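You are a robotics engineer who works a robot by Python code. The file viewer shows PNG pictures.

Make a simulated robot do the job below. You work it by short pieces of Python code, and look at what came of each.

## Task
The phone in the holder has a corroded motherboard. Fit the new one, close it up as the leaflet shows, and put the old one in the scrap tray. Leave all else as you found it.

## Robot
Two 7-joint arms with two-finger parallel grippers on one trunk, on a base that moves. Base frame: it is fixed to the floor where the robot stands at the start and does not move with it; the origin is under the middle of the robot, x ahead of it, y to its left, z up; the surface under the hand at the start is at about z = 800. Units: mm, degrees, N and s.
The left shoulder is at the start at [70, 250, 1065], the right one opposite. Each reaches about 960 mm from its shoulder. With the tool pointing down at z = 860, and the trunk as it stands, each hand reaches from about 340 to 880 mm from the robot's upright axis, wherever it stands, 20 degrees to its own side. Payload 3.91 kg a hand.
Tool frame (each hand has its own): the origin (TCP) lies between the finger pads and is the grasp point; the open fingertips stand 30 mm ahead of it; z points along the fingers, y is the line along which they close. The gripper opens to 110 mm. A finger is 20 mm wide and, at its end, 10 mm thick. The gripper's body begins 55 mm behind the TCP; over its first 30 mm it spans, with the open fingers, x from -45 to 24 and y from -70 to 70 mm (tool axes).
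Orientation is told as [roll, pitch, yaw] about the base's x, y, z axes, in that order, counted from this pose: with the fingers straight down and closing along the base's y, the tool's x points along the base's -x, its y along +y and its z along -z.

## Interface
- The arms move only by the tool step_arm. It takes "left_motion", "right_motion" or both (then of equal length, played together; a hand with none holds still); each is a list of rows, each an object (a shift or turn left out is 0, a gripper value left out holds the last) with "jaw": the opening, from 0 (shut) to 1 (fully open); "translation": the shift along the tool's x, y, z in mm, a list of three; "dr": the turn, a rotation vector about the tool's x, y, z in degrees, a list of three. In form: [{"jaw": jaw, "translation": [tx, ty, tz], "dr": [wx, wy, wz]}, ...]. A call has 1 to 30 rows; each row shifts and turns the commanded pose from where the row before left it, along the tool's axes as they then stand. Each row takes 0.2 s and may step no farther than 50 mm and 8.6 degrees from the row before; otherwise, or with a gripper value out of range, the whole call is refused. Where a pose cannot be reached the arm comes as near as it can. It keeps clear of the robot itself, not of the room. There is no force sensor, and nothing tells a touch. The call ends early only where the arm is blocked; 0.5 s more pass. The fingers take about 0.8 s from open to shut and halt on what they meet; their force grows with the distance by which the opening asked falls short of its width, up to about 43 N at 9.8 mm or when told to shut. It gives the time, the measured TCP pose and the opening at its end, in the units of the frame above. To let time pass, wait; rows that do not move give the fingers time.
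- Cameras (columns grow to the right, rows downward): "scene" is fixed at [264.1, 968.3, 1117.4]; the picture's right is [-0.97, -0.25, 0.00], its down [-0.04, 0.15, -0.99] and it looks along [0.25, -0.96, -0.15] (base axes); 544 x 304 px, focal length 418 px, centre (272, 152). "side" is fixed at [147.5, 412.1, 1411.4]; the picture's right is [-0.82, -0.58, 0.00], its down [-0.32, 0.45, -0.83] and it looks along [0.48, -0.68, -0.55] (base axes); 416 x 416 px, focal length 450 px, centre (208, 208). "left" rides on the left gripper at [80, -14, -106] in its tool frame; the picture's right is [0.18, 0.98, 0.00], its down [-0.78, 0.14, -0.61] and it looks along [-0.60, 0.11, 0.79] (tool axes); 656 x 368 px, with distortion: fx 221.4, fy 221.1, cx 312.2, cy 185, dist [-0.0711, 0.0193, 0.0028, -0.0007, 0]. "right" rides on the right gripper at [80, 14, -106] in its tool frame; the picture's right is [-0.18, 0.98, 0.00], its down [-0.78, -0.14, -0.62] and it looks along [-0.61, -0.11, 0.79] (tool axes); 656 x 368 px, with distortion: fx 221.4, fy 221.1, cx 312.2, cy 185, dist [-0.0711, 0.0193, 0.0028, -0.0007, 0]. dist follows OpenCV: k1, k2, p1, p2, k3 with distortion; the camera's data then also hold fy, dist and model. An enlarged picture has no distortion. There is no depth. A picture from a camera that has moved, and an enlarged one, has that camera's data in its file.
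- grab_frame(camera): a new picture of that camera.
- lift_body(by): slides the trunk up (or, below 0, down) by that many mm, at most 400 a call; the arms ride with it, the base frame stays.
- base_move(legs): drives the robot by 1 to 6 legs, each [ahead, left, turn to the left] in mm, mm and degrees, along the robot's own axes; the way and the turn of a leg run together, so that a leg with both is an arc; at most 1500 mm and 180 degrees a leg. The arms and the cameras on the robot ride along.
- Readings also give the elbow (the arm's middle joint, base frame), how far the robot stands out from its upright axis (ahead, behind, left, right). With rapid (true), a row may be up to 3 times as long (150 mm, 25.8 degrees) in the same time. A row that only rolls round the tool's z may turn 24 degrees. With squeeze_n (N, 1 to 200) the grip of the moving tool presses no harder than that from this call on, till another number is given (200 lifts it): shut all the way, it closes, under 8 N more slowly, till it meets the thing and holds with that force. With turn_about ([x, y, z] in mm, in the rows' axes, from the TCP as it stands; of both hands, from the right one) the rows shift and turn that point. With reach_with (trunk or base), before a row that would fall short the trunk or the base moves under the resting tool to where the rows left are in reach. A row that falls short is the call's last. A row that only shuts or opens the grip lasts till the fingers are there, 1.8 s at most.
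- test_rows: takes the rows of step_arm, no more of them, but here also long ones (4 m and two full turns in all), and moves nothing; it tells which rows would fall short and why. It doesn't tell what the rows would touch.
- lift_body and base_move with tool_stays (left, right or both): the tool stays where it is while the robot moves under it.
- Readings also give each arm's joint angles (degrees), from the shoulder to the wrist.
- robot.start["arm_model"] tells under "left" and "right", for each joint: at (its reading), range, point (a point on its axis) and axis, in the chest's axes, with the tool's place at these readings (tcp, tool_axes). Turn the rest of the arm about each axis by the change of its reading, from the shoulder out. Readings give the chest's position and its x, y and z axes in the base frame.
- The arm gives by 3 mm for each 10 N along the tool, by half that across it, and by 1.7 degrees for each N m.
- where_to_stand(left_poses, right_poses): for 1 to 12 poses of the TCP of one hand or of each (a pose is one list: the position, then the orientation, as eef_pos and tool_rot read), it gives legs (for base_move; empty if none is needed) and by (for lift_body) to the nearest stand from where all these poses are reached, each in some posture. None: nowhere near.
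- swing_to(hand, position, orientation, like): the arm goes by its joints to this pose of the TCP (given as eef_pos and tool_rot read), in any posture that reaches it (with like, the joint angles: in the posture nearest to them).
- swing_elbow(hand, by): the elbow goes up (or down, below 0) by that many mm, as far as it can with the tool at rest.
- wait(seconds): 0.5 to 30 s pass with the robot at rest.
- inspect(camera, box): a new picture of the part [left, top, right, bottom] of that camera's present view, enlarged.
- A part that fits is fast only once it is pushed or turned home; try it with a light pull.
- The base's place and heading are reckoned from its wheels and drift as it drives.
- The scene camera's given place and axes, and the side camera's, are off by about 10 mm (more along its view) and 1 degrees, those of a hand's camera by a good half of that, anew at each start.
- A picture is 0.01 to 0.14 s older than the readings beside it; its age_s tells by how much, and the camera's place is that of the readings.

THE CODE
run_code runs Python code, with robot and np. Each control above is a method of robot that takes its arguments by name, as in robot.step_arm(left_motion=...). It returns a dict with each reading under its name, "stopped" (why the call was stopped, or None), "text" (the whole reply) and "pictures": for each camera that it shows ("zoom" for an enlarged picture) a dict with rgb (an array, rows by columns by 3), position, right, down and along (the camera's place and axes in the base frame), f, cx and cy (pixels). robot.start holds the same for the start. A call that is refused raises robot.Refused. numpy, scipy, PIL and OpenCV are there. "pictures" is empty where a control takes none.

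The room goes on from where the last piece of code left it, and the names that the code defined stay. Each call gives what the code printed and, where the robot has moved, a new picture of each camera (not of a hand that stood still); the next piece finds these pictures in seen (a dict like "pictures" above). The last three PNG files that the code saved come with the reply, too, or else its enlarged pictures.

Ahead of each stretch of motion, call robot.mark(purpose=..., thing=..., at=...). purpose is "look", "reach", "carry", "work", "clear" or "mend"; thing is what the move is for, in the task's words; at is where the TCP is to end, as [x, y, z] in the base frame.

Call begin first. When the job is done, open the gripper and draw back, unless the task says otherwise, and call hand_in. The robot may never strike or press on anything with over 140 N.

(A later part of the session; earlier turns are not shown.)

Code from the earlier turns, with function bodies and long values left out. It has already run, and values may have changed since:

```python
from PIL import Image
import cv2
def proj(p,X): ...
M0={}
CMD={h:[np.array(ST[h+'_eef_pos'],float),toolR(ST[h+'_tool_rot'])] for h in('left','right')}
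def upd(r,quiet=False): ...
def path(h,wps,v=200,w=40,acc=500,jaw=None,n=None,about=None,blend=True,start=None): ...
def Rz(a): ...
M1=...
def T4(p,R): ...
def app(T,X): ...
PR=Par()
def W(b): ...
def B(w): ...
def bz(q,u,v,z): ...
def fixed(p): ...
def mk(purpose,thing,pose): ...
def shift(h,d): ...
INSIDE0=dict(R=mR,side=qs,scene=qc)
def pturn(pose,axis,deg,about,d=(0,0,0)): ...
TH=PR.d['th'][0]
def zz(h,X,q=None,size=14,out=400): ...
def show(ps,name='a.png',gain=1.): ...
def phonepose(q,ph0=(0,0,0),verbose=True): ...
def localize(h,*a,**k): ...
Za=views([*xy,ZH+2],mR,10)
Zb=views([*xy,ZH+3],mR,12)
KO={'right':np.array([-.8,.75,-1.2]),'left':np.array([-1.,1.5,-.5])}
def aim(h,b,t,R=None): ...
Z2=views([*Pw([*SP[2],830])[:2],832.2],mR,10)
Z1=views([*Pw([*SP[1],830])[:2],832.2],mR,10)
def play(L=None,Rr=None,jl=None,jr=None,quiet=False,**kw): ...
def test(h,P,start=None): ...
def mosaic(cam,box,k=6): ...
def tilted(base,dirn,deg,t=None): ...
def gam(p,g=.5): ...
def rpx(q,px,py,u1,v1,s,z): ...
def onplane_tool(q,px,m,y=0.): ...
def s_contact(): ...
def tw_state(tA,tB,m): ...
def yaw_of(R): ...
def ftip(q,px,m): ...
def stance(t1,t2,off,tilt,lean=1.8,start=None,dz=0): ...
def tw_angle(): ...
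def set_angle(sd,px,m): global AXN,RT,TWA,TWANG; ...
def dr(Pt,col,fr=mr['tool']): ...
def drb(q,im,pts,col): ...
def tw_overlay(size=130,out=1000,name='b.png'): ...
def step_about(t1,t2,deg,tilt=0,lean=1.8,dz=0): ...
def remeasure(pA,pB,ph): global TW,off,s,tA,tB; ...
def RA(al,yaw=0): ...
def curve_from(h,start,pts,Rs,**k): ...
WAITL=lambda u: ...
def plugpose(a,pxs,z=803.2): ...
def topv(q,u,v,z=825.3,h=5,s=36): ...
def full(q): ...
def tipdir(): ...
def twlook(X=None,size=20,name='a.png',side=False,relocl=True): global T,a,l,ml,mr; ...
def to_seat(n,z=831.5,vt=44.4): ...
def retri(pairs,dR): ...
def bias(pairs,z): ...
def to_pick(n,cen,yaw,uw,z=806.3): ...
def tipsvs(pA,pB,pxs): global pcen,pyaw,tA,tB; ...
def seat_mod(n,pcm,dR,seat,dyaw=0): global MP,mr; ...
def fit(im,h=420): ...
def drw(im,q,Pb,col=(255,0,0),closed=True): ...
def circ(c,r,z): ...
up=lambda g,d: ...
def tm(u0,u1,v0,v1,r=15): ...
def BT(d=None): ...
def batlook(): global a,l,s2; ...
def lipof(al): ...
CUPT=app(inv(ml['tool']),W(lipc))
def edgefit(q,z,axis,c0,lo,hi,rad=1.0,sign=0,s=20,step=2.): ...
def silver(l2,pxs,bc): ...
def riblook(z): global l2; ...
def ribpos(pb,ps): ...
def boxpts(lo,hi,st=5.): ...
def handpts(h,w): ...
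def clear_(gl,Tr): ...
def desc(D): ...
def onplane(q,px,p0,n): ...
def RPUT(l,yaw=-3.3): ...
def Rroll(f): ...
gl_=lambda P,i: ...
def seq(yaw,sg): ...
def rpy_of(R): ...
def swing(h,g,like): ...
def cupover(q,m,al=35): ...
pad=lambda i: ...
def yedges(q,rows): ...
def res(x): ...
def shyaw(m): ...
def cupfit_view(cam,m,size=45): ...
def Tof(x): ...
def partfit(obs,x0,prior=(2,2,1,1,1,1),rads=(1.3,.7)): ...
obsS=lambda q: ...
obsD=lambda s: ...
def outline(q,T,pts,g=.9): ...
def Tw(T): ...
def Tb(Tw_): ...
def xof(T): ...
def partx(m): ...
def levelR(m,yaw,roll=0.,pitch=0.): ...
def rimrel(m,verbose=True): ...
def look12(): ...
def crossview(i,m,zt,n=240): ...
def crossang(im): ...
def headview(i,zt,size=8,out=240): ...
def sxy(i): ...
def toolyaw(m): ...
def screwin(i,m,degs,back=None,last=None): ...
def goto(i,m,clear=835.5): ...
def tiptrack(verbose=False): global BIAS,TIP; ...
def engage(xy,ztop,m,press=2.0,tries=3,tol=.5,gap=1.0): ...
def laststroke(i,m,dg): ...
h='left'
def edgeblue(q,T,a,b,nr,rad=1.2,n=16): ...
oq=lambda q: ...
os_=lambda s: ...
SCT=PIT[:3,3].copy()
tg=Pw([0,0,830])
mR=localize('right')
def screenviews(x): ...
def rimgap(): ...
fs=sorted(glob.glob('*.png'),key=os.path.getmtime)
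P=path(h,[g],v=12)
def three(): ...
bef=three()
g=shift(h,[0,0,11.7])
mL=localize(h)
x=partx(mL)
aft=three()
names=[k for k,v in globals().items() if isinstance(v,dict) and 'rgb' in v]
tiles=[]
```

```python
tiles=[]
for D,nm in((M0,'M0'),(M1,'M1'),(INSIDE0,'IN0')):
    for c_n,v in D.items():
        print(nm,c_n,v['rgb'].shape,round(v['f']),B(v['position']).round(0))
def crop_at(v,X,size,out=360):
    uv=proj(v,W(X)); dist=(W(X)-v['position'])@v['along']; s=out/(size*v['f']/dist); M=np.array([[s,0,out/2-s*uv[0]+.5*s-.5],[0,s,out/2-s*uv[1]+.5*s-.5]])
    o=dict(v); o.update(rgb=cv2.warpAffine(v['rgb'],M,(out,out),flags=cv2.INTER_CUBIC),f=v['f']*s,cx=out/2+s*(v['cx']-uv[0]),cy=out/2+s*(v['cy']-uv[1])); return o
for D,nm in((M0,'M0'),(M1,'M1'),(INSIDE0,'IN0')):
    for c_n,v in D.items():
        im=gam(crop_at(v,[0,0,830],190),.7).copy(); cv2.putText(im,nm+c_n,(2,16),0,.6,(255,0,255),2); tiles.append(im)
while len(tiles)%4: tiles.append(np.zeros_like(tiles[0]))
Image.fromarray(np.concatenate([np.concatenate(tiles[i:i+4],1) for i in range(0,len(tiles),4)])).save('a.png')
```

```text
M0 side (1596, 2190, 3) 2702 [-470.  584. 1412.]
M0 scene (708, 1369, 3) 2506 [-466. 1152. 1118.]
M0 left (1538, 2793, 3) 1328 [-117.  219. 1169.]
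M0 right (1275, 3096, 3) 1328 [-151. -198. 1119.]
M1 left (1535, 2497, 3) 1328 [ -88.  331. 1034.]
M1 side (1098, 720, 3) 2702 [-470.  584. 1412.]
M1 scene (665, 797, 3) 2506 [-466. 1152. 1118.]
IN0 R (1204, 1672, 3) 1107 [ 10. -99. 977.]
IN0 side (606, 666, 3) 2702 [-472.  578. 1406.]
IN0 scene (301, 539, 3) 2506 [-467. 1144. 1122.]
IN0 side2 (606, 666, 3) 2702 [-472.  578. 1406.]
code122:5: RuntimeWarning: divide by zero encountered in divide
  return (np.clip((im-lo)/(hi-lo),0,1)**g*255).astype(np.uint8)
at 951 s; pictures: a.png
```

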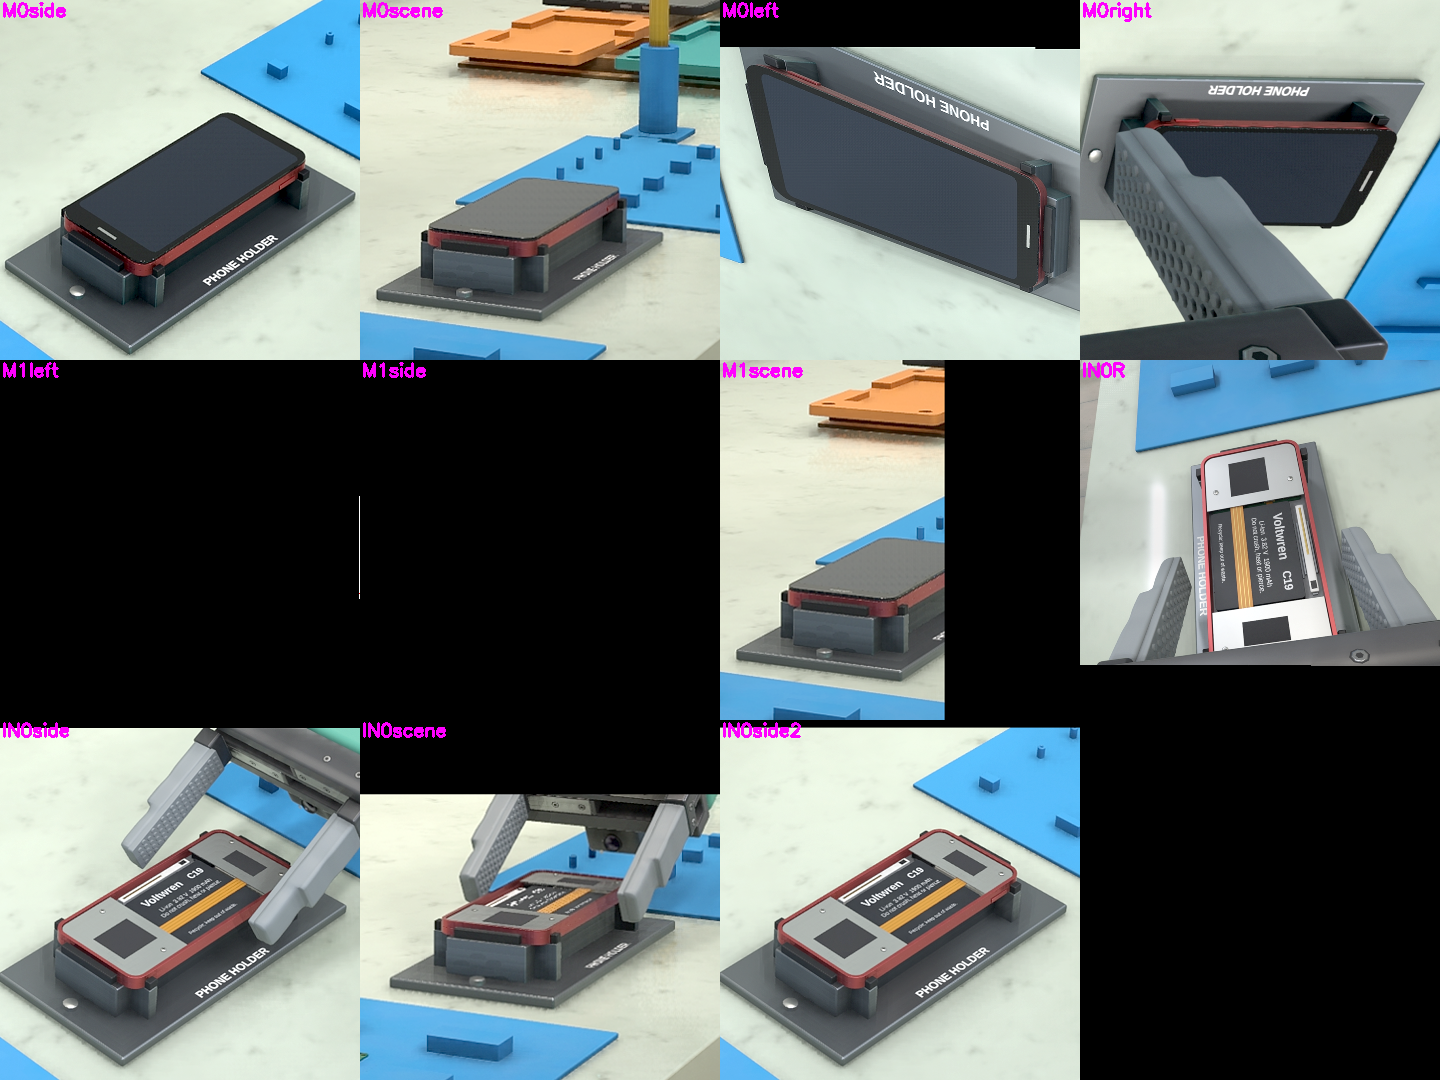

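```python
def fx(v,cam): o=dict(v); o['cam']=cam; return fixed(o)
F0s,F0c=fx(M0['side'],'side'),fx(M0['scene'],'scene')
o1=crop_at(F0c,[-15,62,828],40,480); o2=crop_at(F0s,[-27,-58,828],25,480)
o3=crop_at(F0s,[-27,62,831],22,480); n3=zz('side',[-27,62,831],None,22,480)
Image.fromarray(np.concatenate([np.concatenate([gam(k,.7) for k in r_],1) for r_ in([o1,o2,o3],[bef[0],bef[1],n3])])).save('a.png')
print(phonepose(crop_at(F0s,[0,0,830],190,1100),(0,0,0)))
```

```text
phone [-1.4   1.09  0.03] [('in', 30, np.float64(0.0)), ('il', 23, np.float64(0.0))]
[-1.3994997   1.09252585  0.030016  ]
at 951 s; pictures: a.png
```

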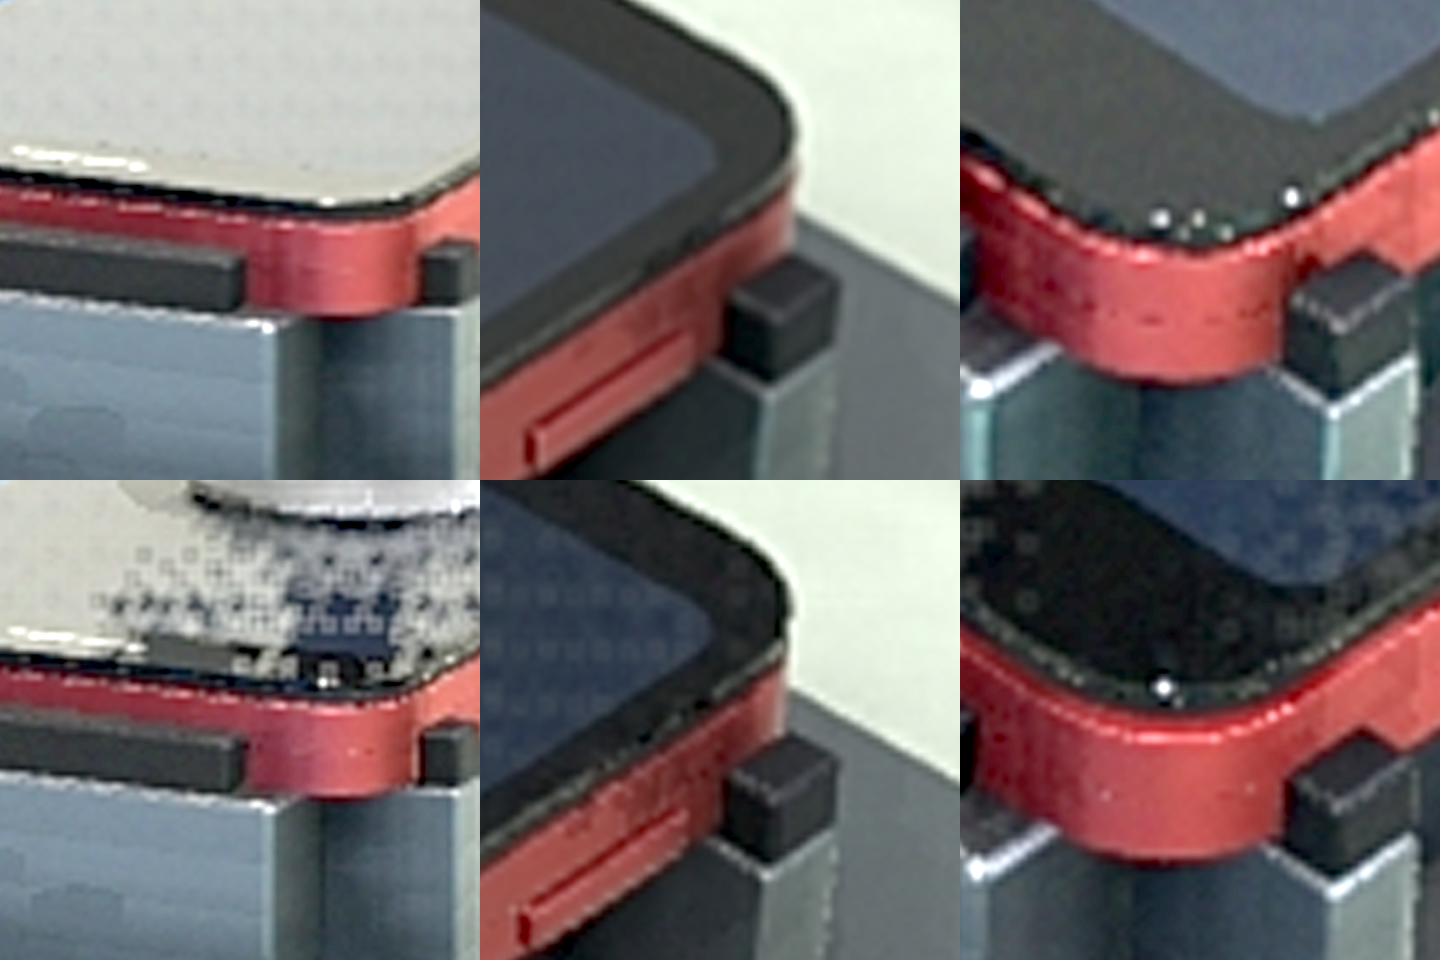

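```python
p1=mosaic('scene',[38,0,168,115],6); Image.fromarray(p1['rgb']).save('b.png')
pts={'slot':([0,60.8,832.7],20),'tab':([-30.2,-47,826],22),'far':([-27,-63,832.7],16),'near':([-27,63,824],16),'left':([27,63,832],14)}
row0=[];row1=[]
for n,(p,sz) in pts.items():
    row0.append(gam(crop_at(F0s,p,sz,280),.7)); row1.append(gam(zz('side',p,None,sz,280),.7))
Image.fromarray(np.concatenate([np.concatenate(row0,1),np.concatenate(row1,1)])).save('a.png')
rows=[]
for L_ in(Z1,Za,Zb,Z2): rows.append(np.concatenate([cv2.resize(gam(k,.8),(300,300)) for k in L_],1))
Image.fromarray(np.concatenate(rows)).save('c.png')
```

```text
at 951 s; pictures: b.png, a.png, c.png
```

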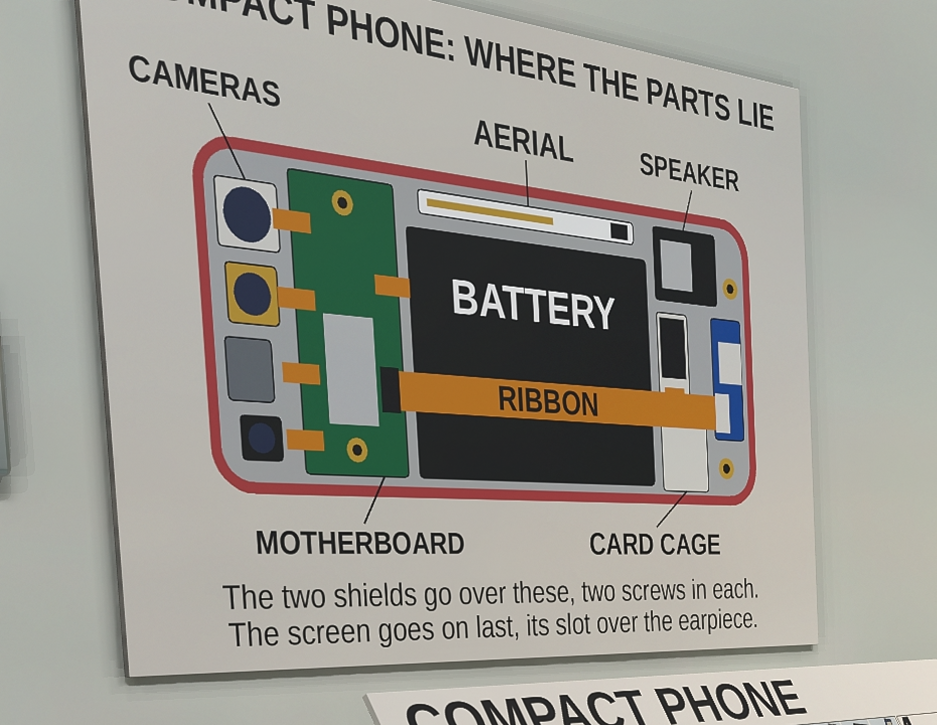

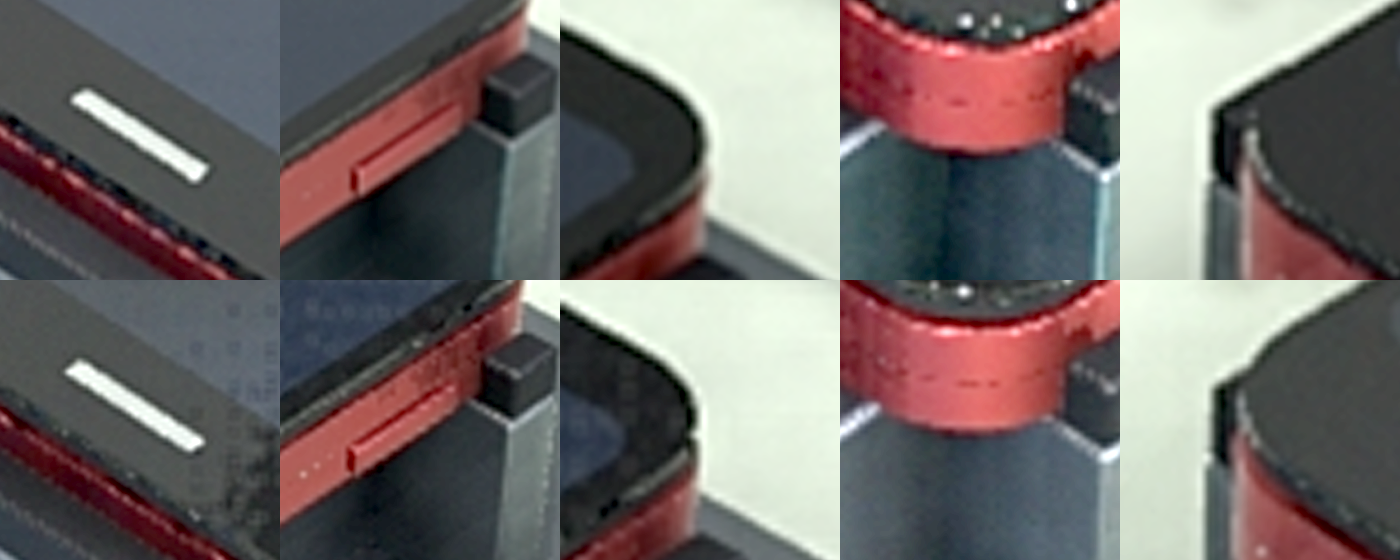

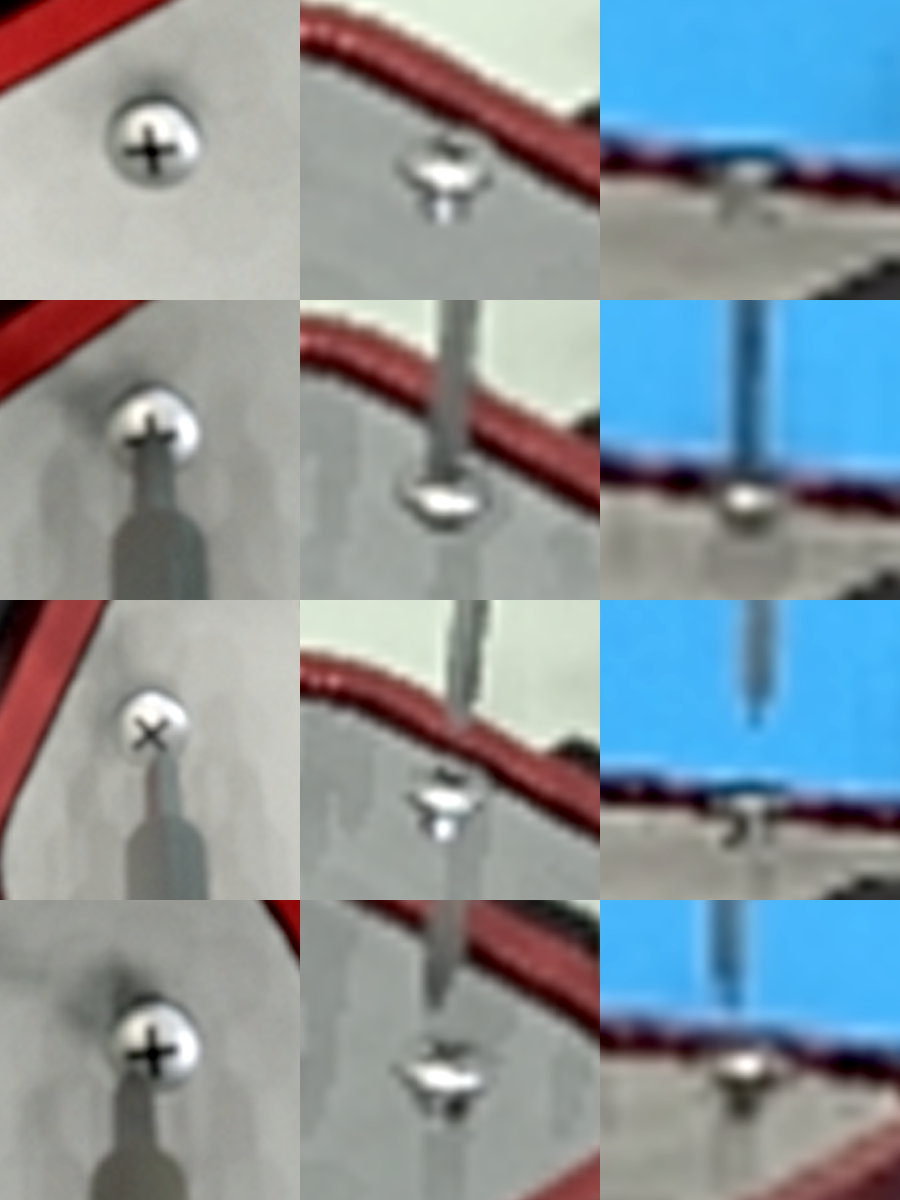

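```python
def feat(im,kind):
    im=im.astype(np.float32)
    if kind=='lum': g=im.mean(2); lo,hi=np.percentile(g,10),np.percentile(g,99); g=np.clip((g-lo)/(hi-lo)-.2,0,1)
    else: g=im[...,0]-.5*(im[...,1]+im[...,2]); g=g/np.percentile(g,95)
    return cv2.GaussianBlur(g,(0,0),2.)
PATCH={'slot':([0,60.8,832.7],20,'lum',(60,70,220,195)),'far':([-27,-63,832.7],16,'lum',(15,15,170,150)),'tab':([-30.2,-47,826],22,'red',(60,150,130,225)),'near':([-27,63,824],16,'red',(45,110,215,175))}
def pshift(n,cur,dz=0.):
    p,sz,kind,(x0,y0,x1,y1)=PATCH[n]; o=crop_at(F0s,p,sz,280); a=feat(o['rgb'],kind); b=feat(cur['rgb'],kind)
    r=cv2.matchTemplate(cv2.copyMakeBorder(b,30,30,30,30,cv2.BORDER_REPLICATE)[y0:y1+60,x0:x1+60],a[y0:y1,x0:x1],cv2.TM_CCOEFF_NORMED); iy,ix=np.unravel_index(r.argmax(),r.shape)
    sub=lambda l,c,r_:.5*(l-r_)/(l-2*c+r_); dx=ix-30+sub(*r[iy,ix-1:ix+2]); dy=iy-30+sub(*r[iy-1:iy+2,ix]); c=np.array([(x0+x1)/2,(y0+y1)/2])
    return (bz(cur,*(c+[dx,dy]),p[2]+dz)-bz(o,*c,p[2]))[:2],r.max()
def screl(dz=0.,imgs=None):
    d={n:pshift(n,zz('side',PATCH[n][0],None,PATCH[n][1],280),dz if n in('slot','far') else 0) for n in PATCH}
    print({n:(v[0].round(2).tolist(),round(float(v[1]),3)) for n,v in d.items()})
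    e1=d['slot'][0]-d['near'][0]; e2=d['far'][0]-d['tab'][0]; print('  screen-frame: left end',e1.round(2),'right end',e2.round(2),'mean',((e1+e2)/2).round(2),'yaw',round(np.degrees((e2[0]-e1[0])/124),2)); return (e1+e2)/2
screl(.78); print(partx(mL).round(2))
cur=crop_at(bef[1],*PATCH['far'][:2],280); print('pressed far',pshift('far',cur))
```

```text
{'slot': ([0.34, 0.26], 0.992), 'far': ([0.07, 0.96], 0.998), 'tab': ([0.26, 0.13], 0.999), 'near': ([0.21, 0.28], 0.997)}
  screen-frame: left end [ 0.12 -0.03] right end [-0.19  0.82] mean [-0.03  0.4 ] yaw -0.15
[  0.44   0.7  833.59   0.19  -0.2    0.09]
pressed far (array([-0.60054734,  0.35626477]), np.float32(0.94672734))
at 951 s; pictures: 13991_zoom.png, 13992_zoom.png, 13993_zoom.png
```

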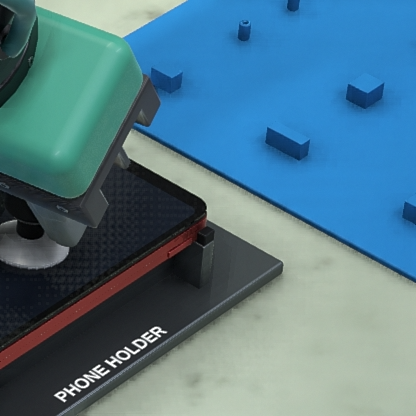

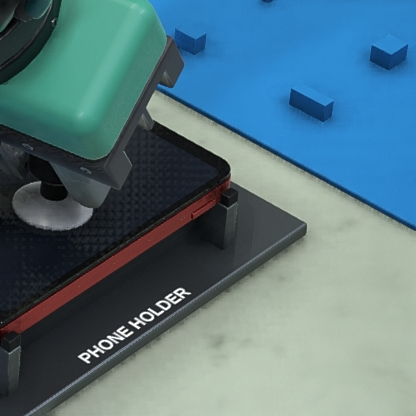

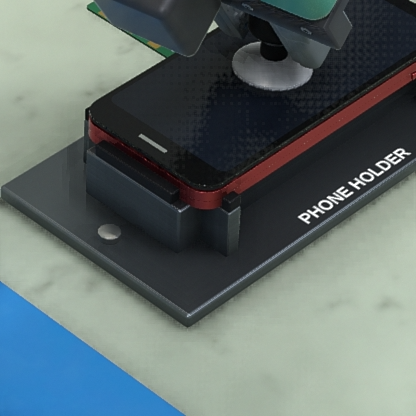

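```python
mk('mend','screen',aim(h,[.47,.3,832.8],SCT))
g=pturn(CMD[h],[0,0,1],-.2,SCT,[0,-.4,-.3]); g2=(up(g,[0,0,-1.6]),g[1]); play([g,g2]); mL=localize(h); x=partx(mL); print(x.round(2)); e=screl(0)
```

```text
left t 951.6 pos [ 489.9 -242.5  874. ] rot [-0.8, 35.0, 89.3] w 18.3 err [ 0.1 -0.4  0.7] [0.15 0.07 0.21] q [89.0, 11.0, -93.5, 99.1, -97.0, 51.6, 7.8]
left loc n 12 1 55 med 0.04 0.04 0.08 sd 0.07 B [ -3.2   14.01 874.38] -cmd [1.46 3.16 1.05] [0.1  0.04 0.52]
[ -0.27   0.79 832.92   0.12  -0.23   0.11]
{'slot': ([-0.4, 0.2], 0.995), 'far': ([-0.22, 0.49], 0.997), 'tab': ([0.26, 0.08], 0.999), 'near': ([0.19, 0.26], 0.997)}
  screen-frame: left end [-0.59 -0.06] right end [-0.48  0.42] mean [-0.53  0.18] yaw 0.05
at 952 s; pictures: scene, side, 14012_zoom.png, 14013_zoom.png, 14014_zoom.png
```

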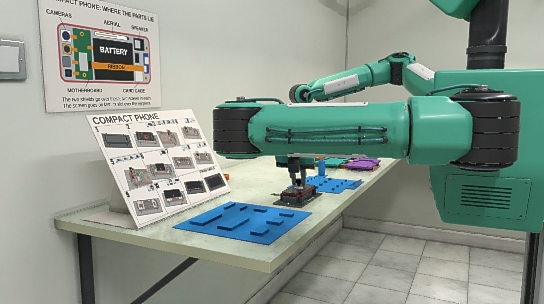

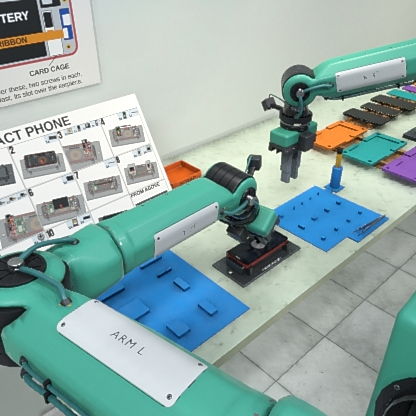

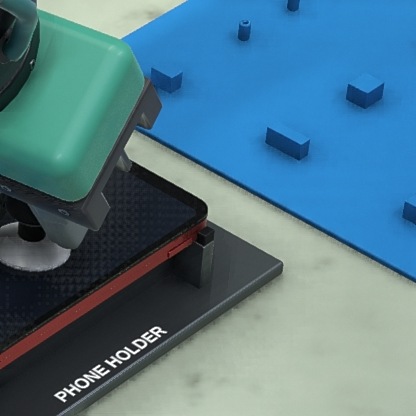

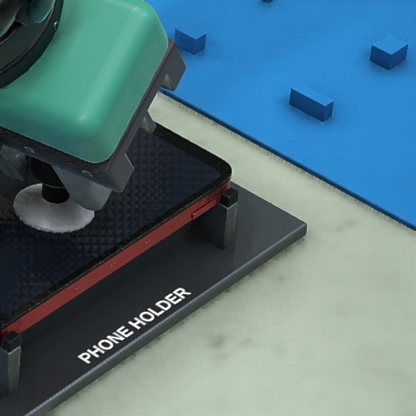

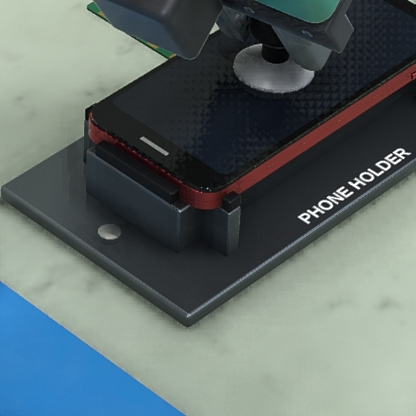

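```python
g=shift(h,[.75,-.4,0]); play([g]); mL=localize(h); x=partx(mL); print(x.round(2)); e=screl(0); Image.new('RGB',(8,8)).save('a.png')
```

```text
left t 952.0 pos [ 490.4 -243.5  874.7] rot [-0.8, 34.9, 89.1] w 18.3 err [-0.1 -0.9  1.4] [0.25 0.06 0.01] q [89.0, 10.8, -93.5, 98.8, -96.8, 51.7, 7.5]
left loc n 12 0 57 med 0.04 None 0.06 sd 0.07 B [ -2.31  13.41 874.37] -cmd [1.56 2.91 1.05] [0.15 0.07 0.48]
[  0.58   0.22 832.91   0.16  -0.2    0.07]
{'slot': ([0.5, -0.11], 0.995), 'far': ([0.49, 0.12], 0.998), 'tab': ([0.26, 0.28], 0.999), 'near': ([0.18, 0.24], 0.997)}
  screen-frame: left end [ 0.32 -0.35] right end [ 0.22 -0.15] mean [ 0.27 -0.25] yaw -0.04
at 952 s; pictures: scene, side, a.png
```

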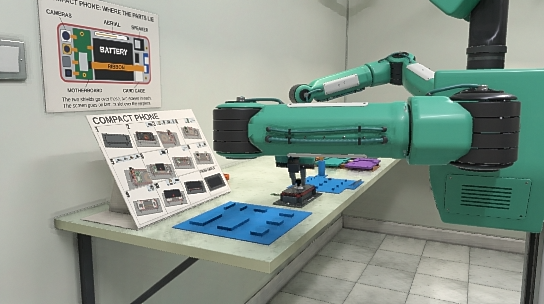

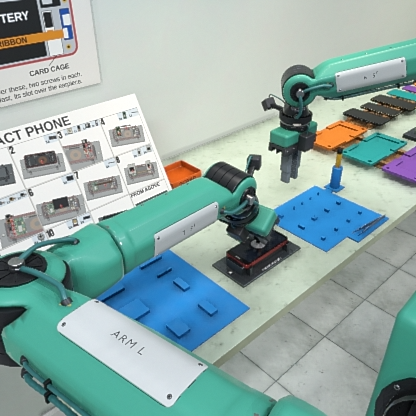

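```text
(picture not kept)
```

```python
mk('work','screen',aim(h,[.47,.3,832.6],SCT))
g=shift(h,[-.1,.25,-3.]); play([g]); mL=localize(h); x=partx(mL); print(x.round(2)); e=screl(0); Image.new('RGB',(8,8)).save('a.png')
```

```text
left t 952.4 pos [ 490.3 -242.6  874.8] rot [-0.8, 35.4, 89.2] w 18.3 err [-0.2 -0.2  4.5] [-0.25  0.07  0.11] q [88.8, 11.0, -93.5, 98.9, -97.0, 51.5, 7.5]
left loc n 12 0 57 med 0.04 None 0.06 sd 0.08 B [ -2.22  13.94 874.15] -cmd [1.76 3.24 3.81] [-0.08 -0.    0.47]
[  0.72   0.59 832.74  -0.07  -0.27   0.06]
{'slot': ([0.39, 0.43], 0.996), 'far': ([0.66, 0.49], 0.997), 'tab': ([0.24, 0.28], 0.999), 'near': ([0.13, 0.2], 0.995)}
  screen-frame: left end [0.25 0.23] right end [0.41 0.21] mean [0.33 0.22] yaw 0.07
at 952 s; pictures: scene, side, a.png
```

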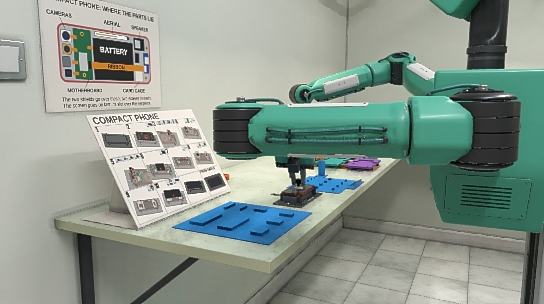

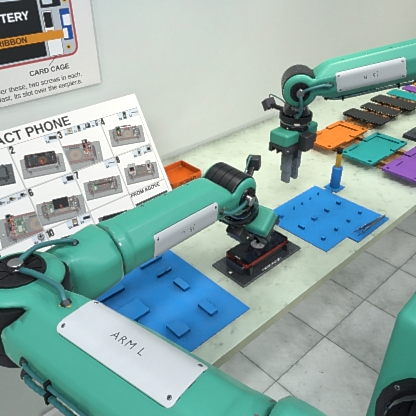

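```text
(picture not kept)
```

```python
g0=shift(h,[-.55,-.25,-1.]); g=shift(h,[-.6,-.1,-9.3]); P=[g0]+path(h,[g],v=12,start=g0); play(P); upd(robot.wait(seconds=3)); mL=localize(h); x=partx(mL); print(x.round(2)); e=screl(0)
bef=three(); show([gam(k,.7) for k in bef])
```

```text
left t 953.6 pos [ 490.  -242.1  874.7] rot [-1.3, 35.9, 88.9] w 18.3 err [ 0.1  0.2 13.7] [-0.76 -0.33  0.1 ] q [88.5, 11.2, -93.5, 99.0, -97.7, 50.8, 7.5]
left loc n 14 0 56 med 0.03 None 0.06 sd 0.08 B [ -2.6   14.28 874.03] -cmd [ 1.96  3.65 13.02] [-0.85 -0.46  0.5 ]
[  0.69   0.38 832.83  -0.84  -0.74   0.1 ]
{'slot': ([0.18, 0.32], 0.991), 'far': ([0.43, 0.44], 0.998), 'tab': ([0.19, 0.38], 0.999), 'near': ([0.07, 0.12], 0.996)}
  screen-frame: left end [0.1 0.2] right end [0.24 0.06] mean [0.17 0.13] yaw 0.06
at 957 s; pictures: scene, side, a.png
```

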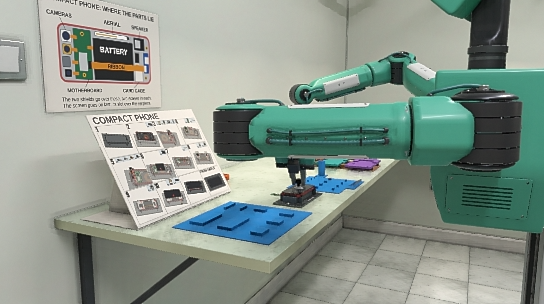

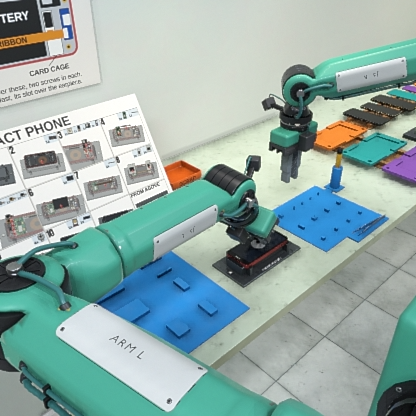

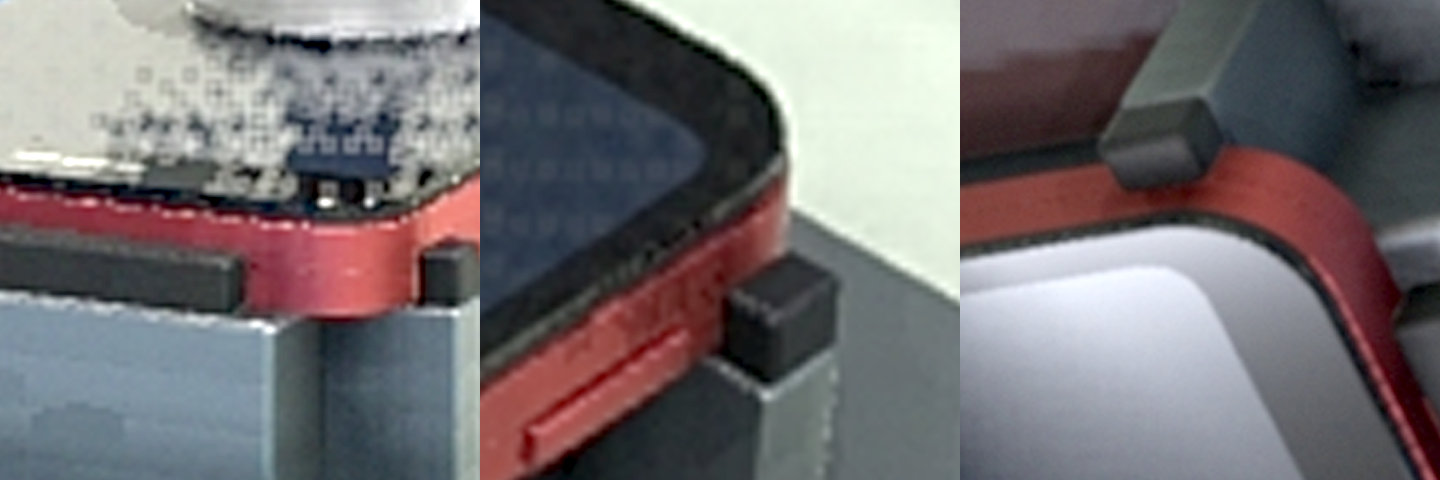

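```python
g=shift(h,[0,0,14.4]); play(path(h,[g],v=18)); mL=localize(h); x=partx(mL); print(x.round(2)); e=screl(0)
aft=three()
Image.fromarray(np.concatenate([np.concatenate([gam(k,.7) for k in r_],1) for r_ in(bef,aft)])).save('a.png')
```

```text
left t 957.9 pos [ 489.2 -243.   877.1] rot [-0.9, 35.0, 89.2] w 18.3 err [-0.7 -0.7  1.7] [ 0.15 -0.02  0.17] q [89.1, 10.9, -93.3, 99.1, -96.9, 52.0, 7.7]
left loc n 13 1 57 med 0.04 0.03 0.06 sd 0.06 B [ -3.29  13.72 876.19] -cmd [1.25 3.08 0.75] [0.17 0.06 0.5 ]
[ -0.39   0.55 834.72   0.18  -0.21   0.09]
{'slot': ([1.28, -1.74], 0.995), 'far': ([0.66, -1.29], 0.998), 'tab': ([0.21, 0.02], 0.999), 'near': ([0.17, 0.11], 0.997)}
  screen-frame: left end [ 1.11 -1.85] right end [ 0.45 -1.31] mean [ 0.78 -1.58] yaw -0.31
at 958 s; pictures: scene, side, a.png
```

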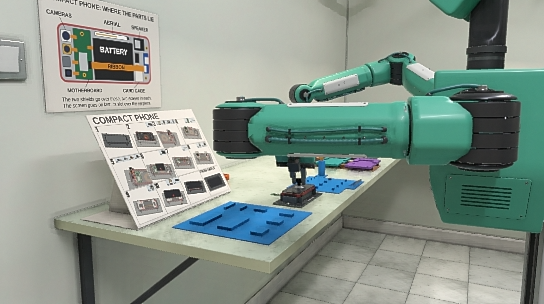

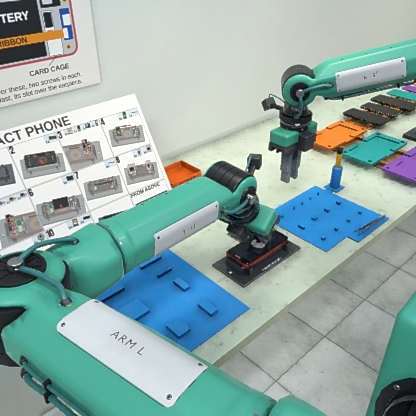

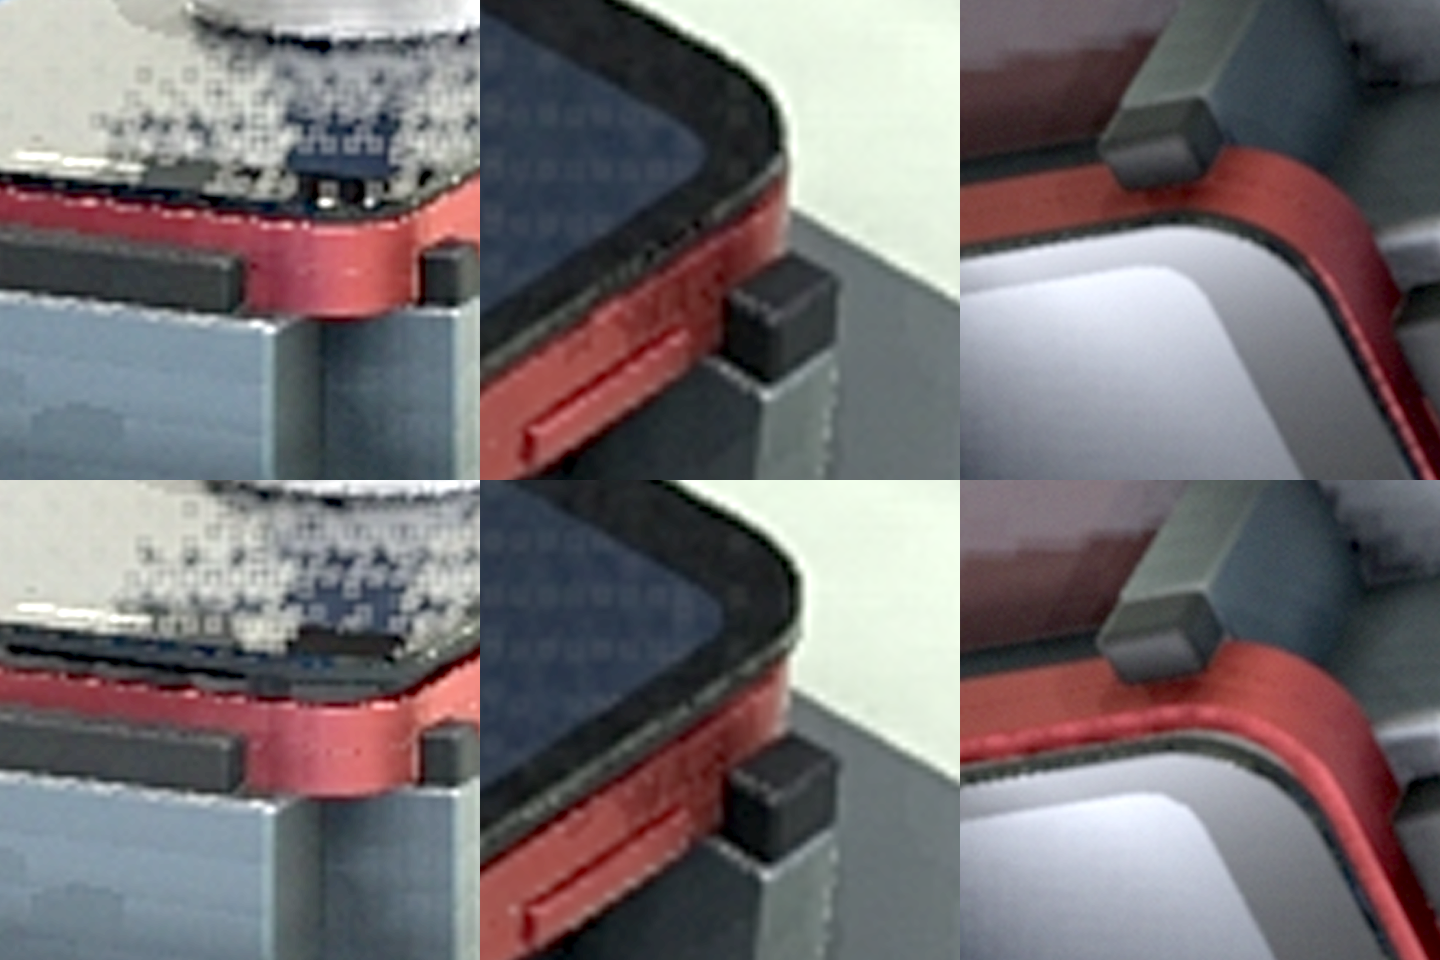

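```python
mk('mend','screen',aim(h,[.47,.3,832.8],SCT))
g=shift(h,[.6,-.2,-1.2]); g2=shift(h,[.6,-.2,-2.4]); play([g,g2]); mL=localize(h); x=partx(mL); print(x.round(2)); e=screl(0); Image.new('RGB',(8,8)).save('a.png')
```

```text
left t 958.5 pos [ 489.6 -243.3  874.7] rot [-0.9, 35.0, 89.2] w 18.3 err [-0.8 -0.7  1.6] [ 0.15 -0.02  0.17] q [88.8, 10.9, -93.3, 98.9, -97.0, 51.8, 7.5]
left loc n 13 0 56 med 0.04 None 0.06 sd 0.08 B [ -2.56  13.81 874.46] -cmd [1.4  3.37 1.36] [0.12 0.04 0.47]
[  0.35   0.6  833.     0.13  -0.23   0.06]
{'slot': ([0.44, -0.02], 0.994), 'far': ([0.28, 0.48], 0.997), 'tab': ([0.2, 0.07], 0.999), 'near': ([0.11, 0.06], 0.995)}
  screen-frame: left end [ 0.33 -0.08] right end [0.08 0.41] mean [0.2  0.16] yaw -0.12
at 959 s; pictures: scene, side, a.png
```

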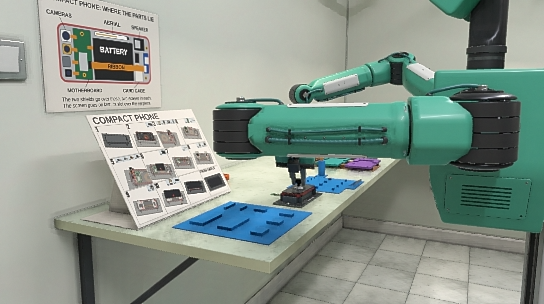

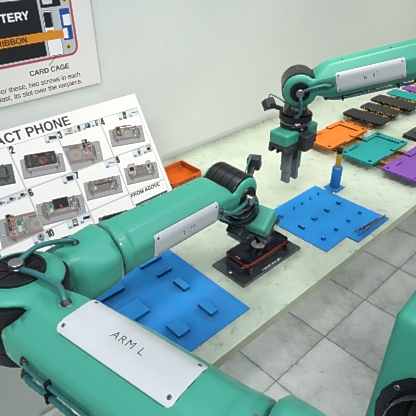

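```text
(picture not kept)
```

```python
g=shift(h,[0,-.45,-.3]); g2=shift(h,[0,-.45,-3.]); play([g,g2]); mL=localize(h); x=partx(mL); print(x.round(2)); e=screl(0); Image.new('RGB',(8,8)).save('a.png')
```

```text
left t 959.1 pos [ 489.4 -243.4  874.4] rot [-0.9, 35.2, 89.2] w 18.3 err [-1.  -0.4  4.3] [-0.05 -0.01  0.17] q [88.7, 10.9, -93.3, 98.9, -97.1, 51.7, 7.5]
left loc n 12 1 56 med 0.04 0.15 0.08 sd 0.07 B [ -2.81  13.61 874.22] -cmd [1.14 3.58 4.14] [-0.01 -0.01  0.48]
[  0.14   0.31 832.79   0.    -0.28   0.07]
{'slot': ([-0.15, 0.18], 0.996), 'far': ([-0.06, 0.33], 0.997), 'tab': ([0.18, 0.23], 0.999), 'near': ([0.1, 0.08], 0.996)}
  screen-frame: left end [-0.25  0.1 ] right end [-0.24  0.1 ] mean [-0.25  0.1 ] yaw 0.01
at 959 s; pictures: scene, side, a.png
```

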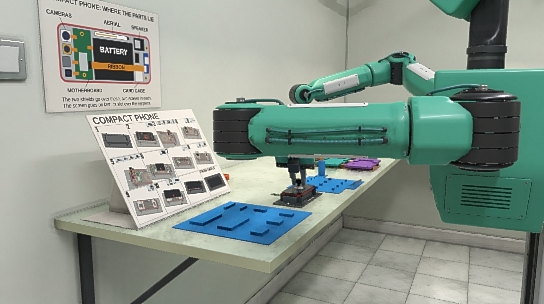

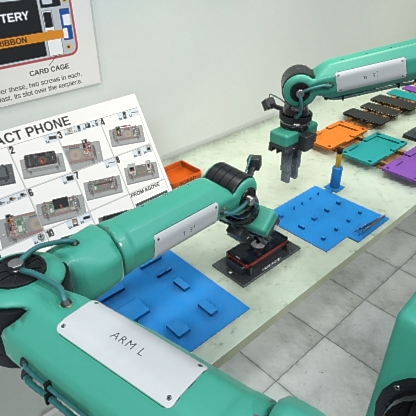

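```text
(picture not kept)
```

```python
RSN=CMD[h][1].copy(); dirn=(Rz(-TH)@RSN[:,1])[:2]; dirn/=np.linalg.norm(dirn)
base=shift(h,[.3,0,-3.8]); g,ab=tilted(base,dirn,16); BASE=base
P=path(h,[base],v=20)+path(h,[g],w=12,about=ab,start=base); print(clear_(g,T4(*CMD['right'])))
if test(h,P):
    mk('work','suction cup',g); play(P)
    mL=localize(h); print(B(app(mL['tool'],CUPT)).round(2),B(app(mL['tool'],ab)).round(2))
    show([gam(zz('side',[0,0,835],None,150,700),.7),gam(zz('scene',[0,20,835],None,85,700),.8)])
    try: screl(0)
    except Exception as ex: print(ex)
```

```text
[(86, 'cam', 'body'), (138, 'body', 'body'), (144, 'fing', 'body')]
every row is in reach
left t 961.7 pos [ 477.8 -243.2  875.6] rot [-20.1, 33.7, 78.2] w 18.3 err [-0.9 -0.2  7.2] [-0.22  0.12  0.04] q [92.7, 9.6, -97.8, 106.3, -117.4, 52.7, 20.1]
left loc n 10 0 77 med 0.02 None 0.08 sd 0.05 B [-14.13  10.96 875.36] -cmd [1.2  3.2  6.95] [-0.26  0.06  0.47]
[  0.23  -0.44 835.89] [-12.96  -3.13 832.06]
pshift.<locals>.<lambda>() missing 1 required positional argument: 'r_'
at 962 s; pictures: scene, left, side, a.png
```

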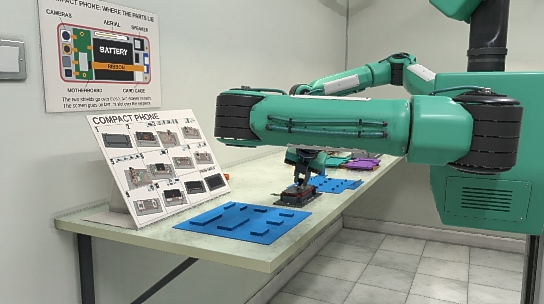

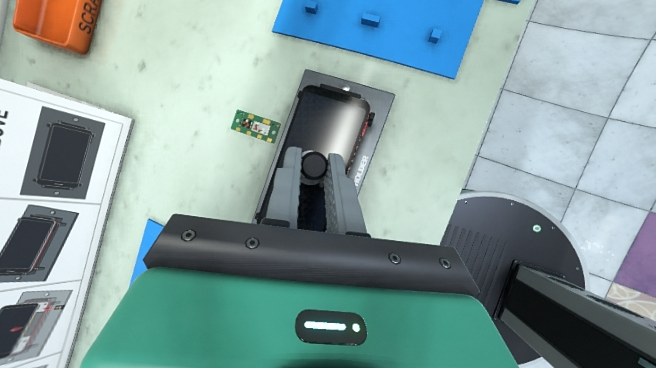

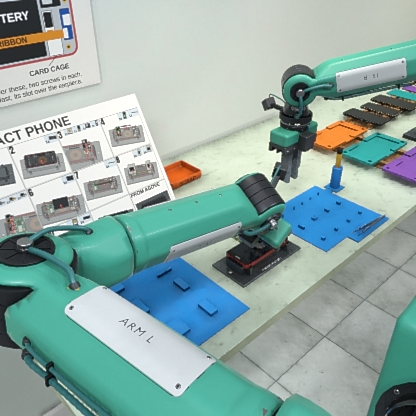

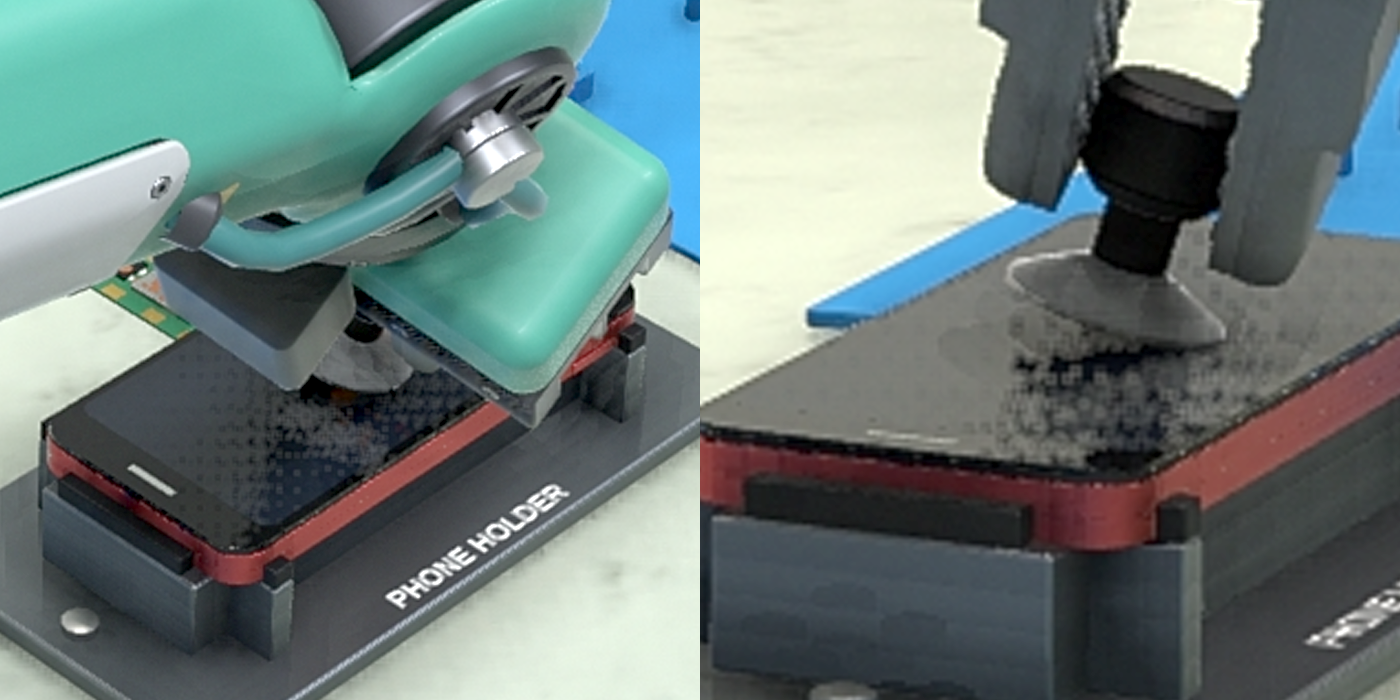

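```python
def pp(ns=('slot','near','tab','far')):
    o={}
    for n in ns:
        try:
            v=pshift(n,zz('side',PATCH[n][0],None,PATCH[n][1],280)); o[n]=(v[0].round(2).tolist(),round(float(v[1]),3))
        except Exception: o[n]=None
    print(o); return o
pp(); rimgap()
```

```text
{'slot': ([0.17, 0.02], 0.998), 'near': ([0.07, -0.01], 0.997), 'tab': None, 'far': None}
at 962 s; pictures: a.png
```

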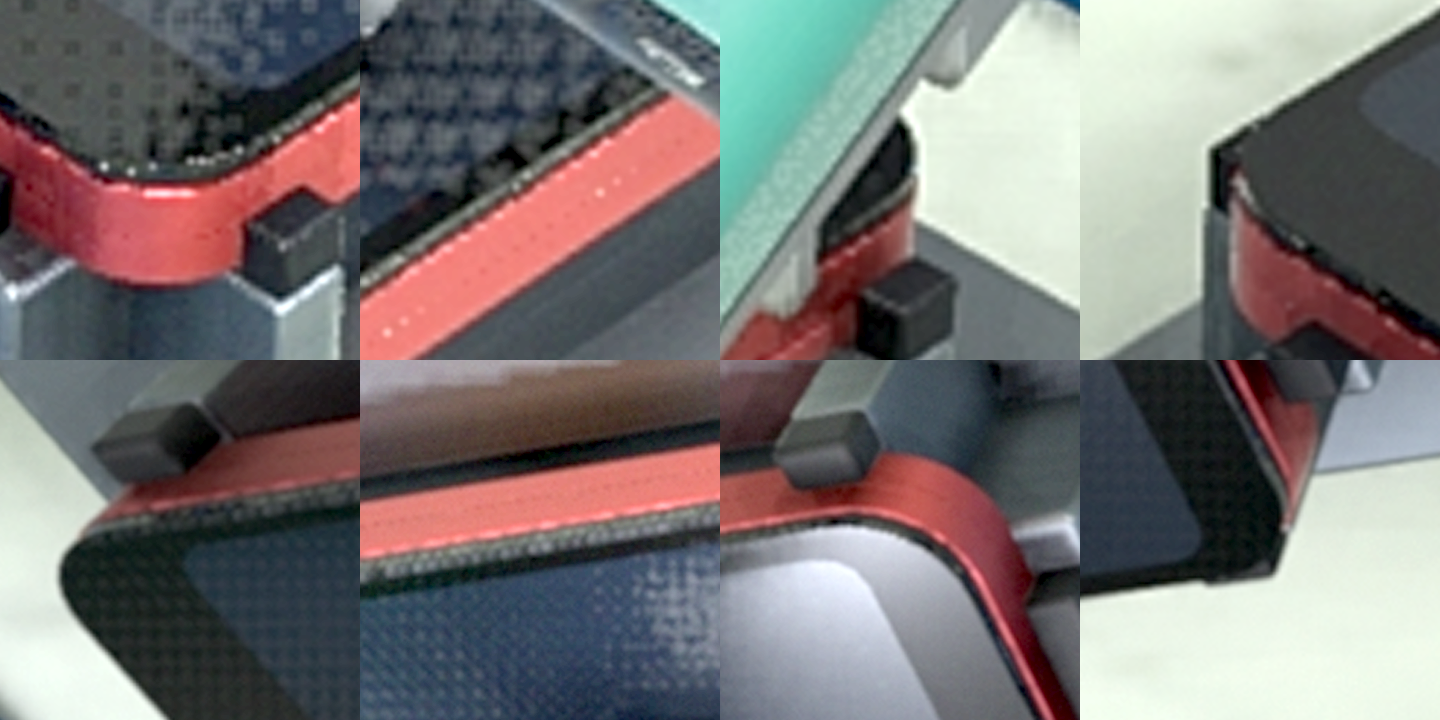

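```python
RTL=CMD[h][1].copy(); AB=ab.copy(); KO[h]=np.array([1.3,3.2,.4]); print(B(CMD[h][0]+RTL@AB))
g1=shift(h,[0,0,13]); g2=aim(h,[0.3,-44,836.5],AB); print(clear_(g2,T4(*CMD['right'])))
P=path(h,[g1],v=22,acc=60); mk('work','screen',aim(h,[0.3,-44,832.1],AB)); play(P,quiet=True)
o=pp(('slot','near'))
if o['slot'] and np.hypot(*o['slot'][0])<.6:
    P=path(h,[g2],v=70,acc=200)
    if test(h,P): play(P); mL=localize(h); print(B(app(mL['tool'],AB)).round(2)); pp()
show([gam(zz('side',[0,0,835],None,150,700),.7),gam(zz('scene',[0,0,835],None,85,700),.8)])
```

```text
[-14.23202916  -6.14268969 825.04043668]
[(43, 'cam', 'body'), (95, 'body', 'body'), (103, 'fing', 'body')]
{'slot': ([0.18, 0.04], 0.996), 'near': ([0.09, -0.05], 0.997)}
every row is in reach
left t 964.5 pos [ 483.4 -284.8  881.3] rot [-20.2, 33.5, 78.2] w 18.3 err [-0.2  1.1  1.8] [-0.04 -0.    0.09] q [92.6, 3.8, -96.6, 99.3, -115.4, 53.2, 18.1]
left loc n 10 0 72 med 0.04 None 0.08 sd 0.09 B [ -0.11 -29.35 881.02] -cmd [2.01 3.98 1.54] [-0.01  0.04  0.47]
[  1.08 -43.25 837.65]
{'slot': ([0.18, 0.04], 0.995), 'near': ([0.12, 0.02], 0.997), 'tab': ([0.19, -0.13], 0.999), 'far': ([-0.97, 0.69], 0.776)}
at 964 s; pictures: scene, left, side, a.png
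```

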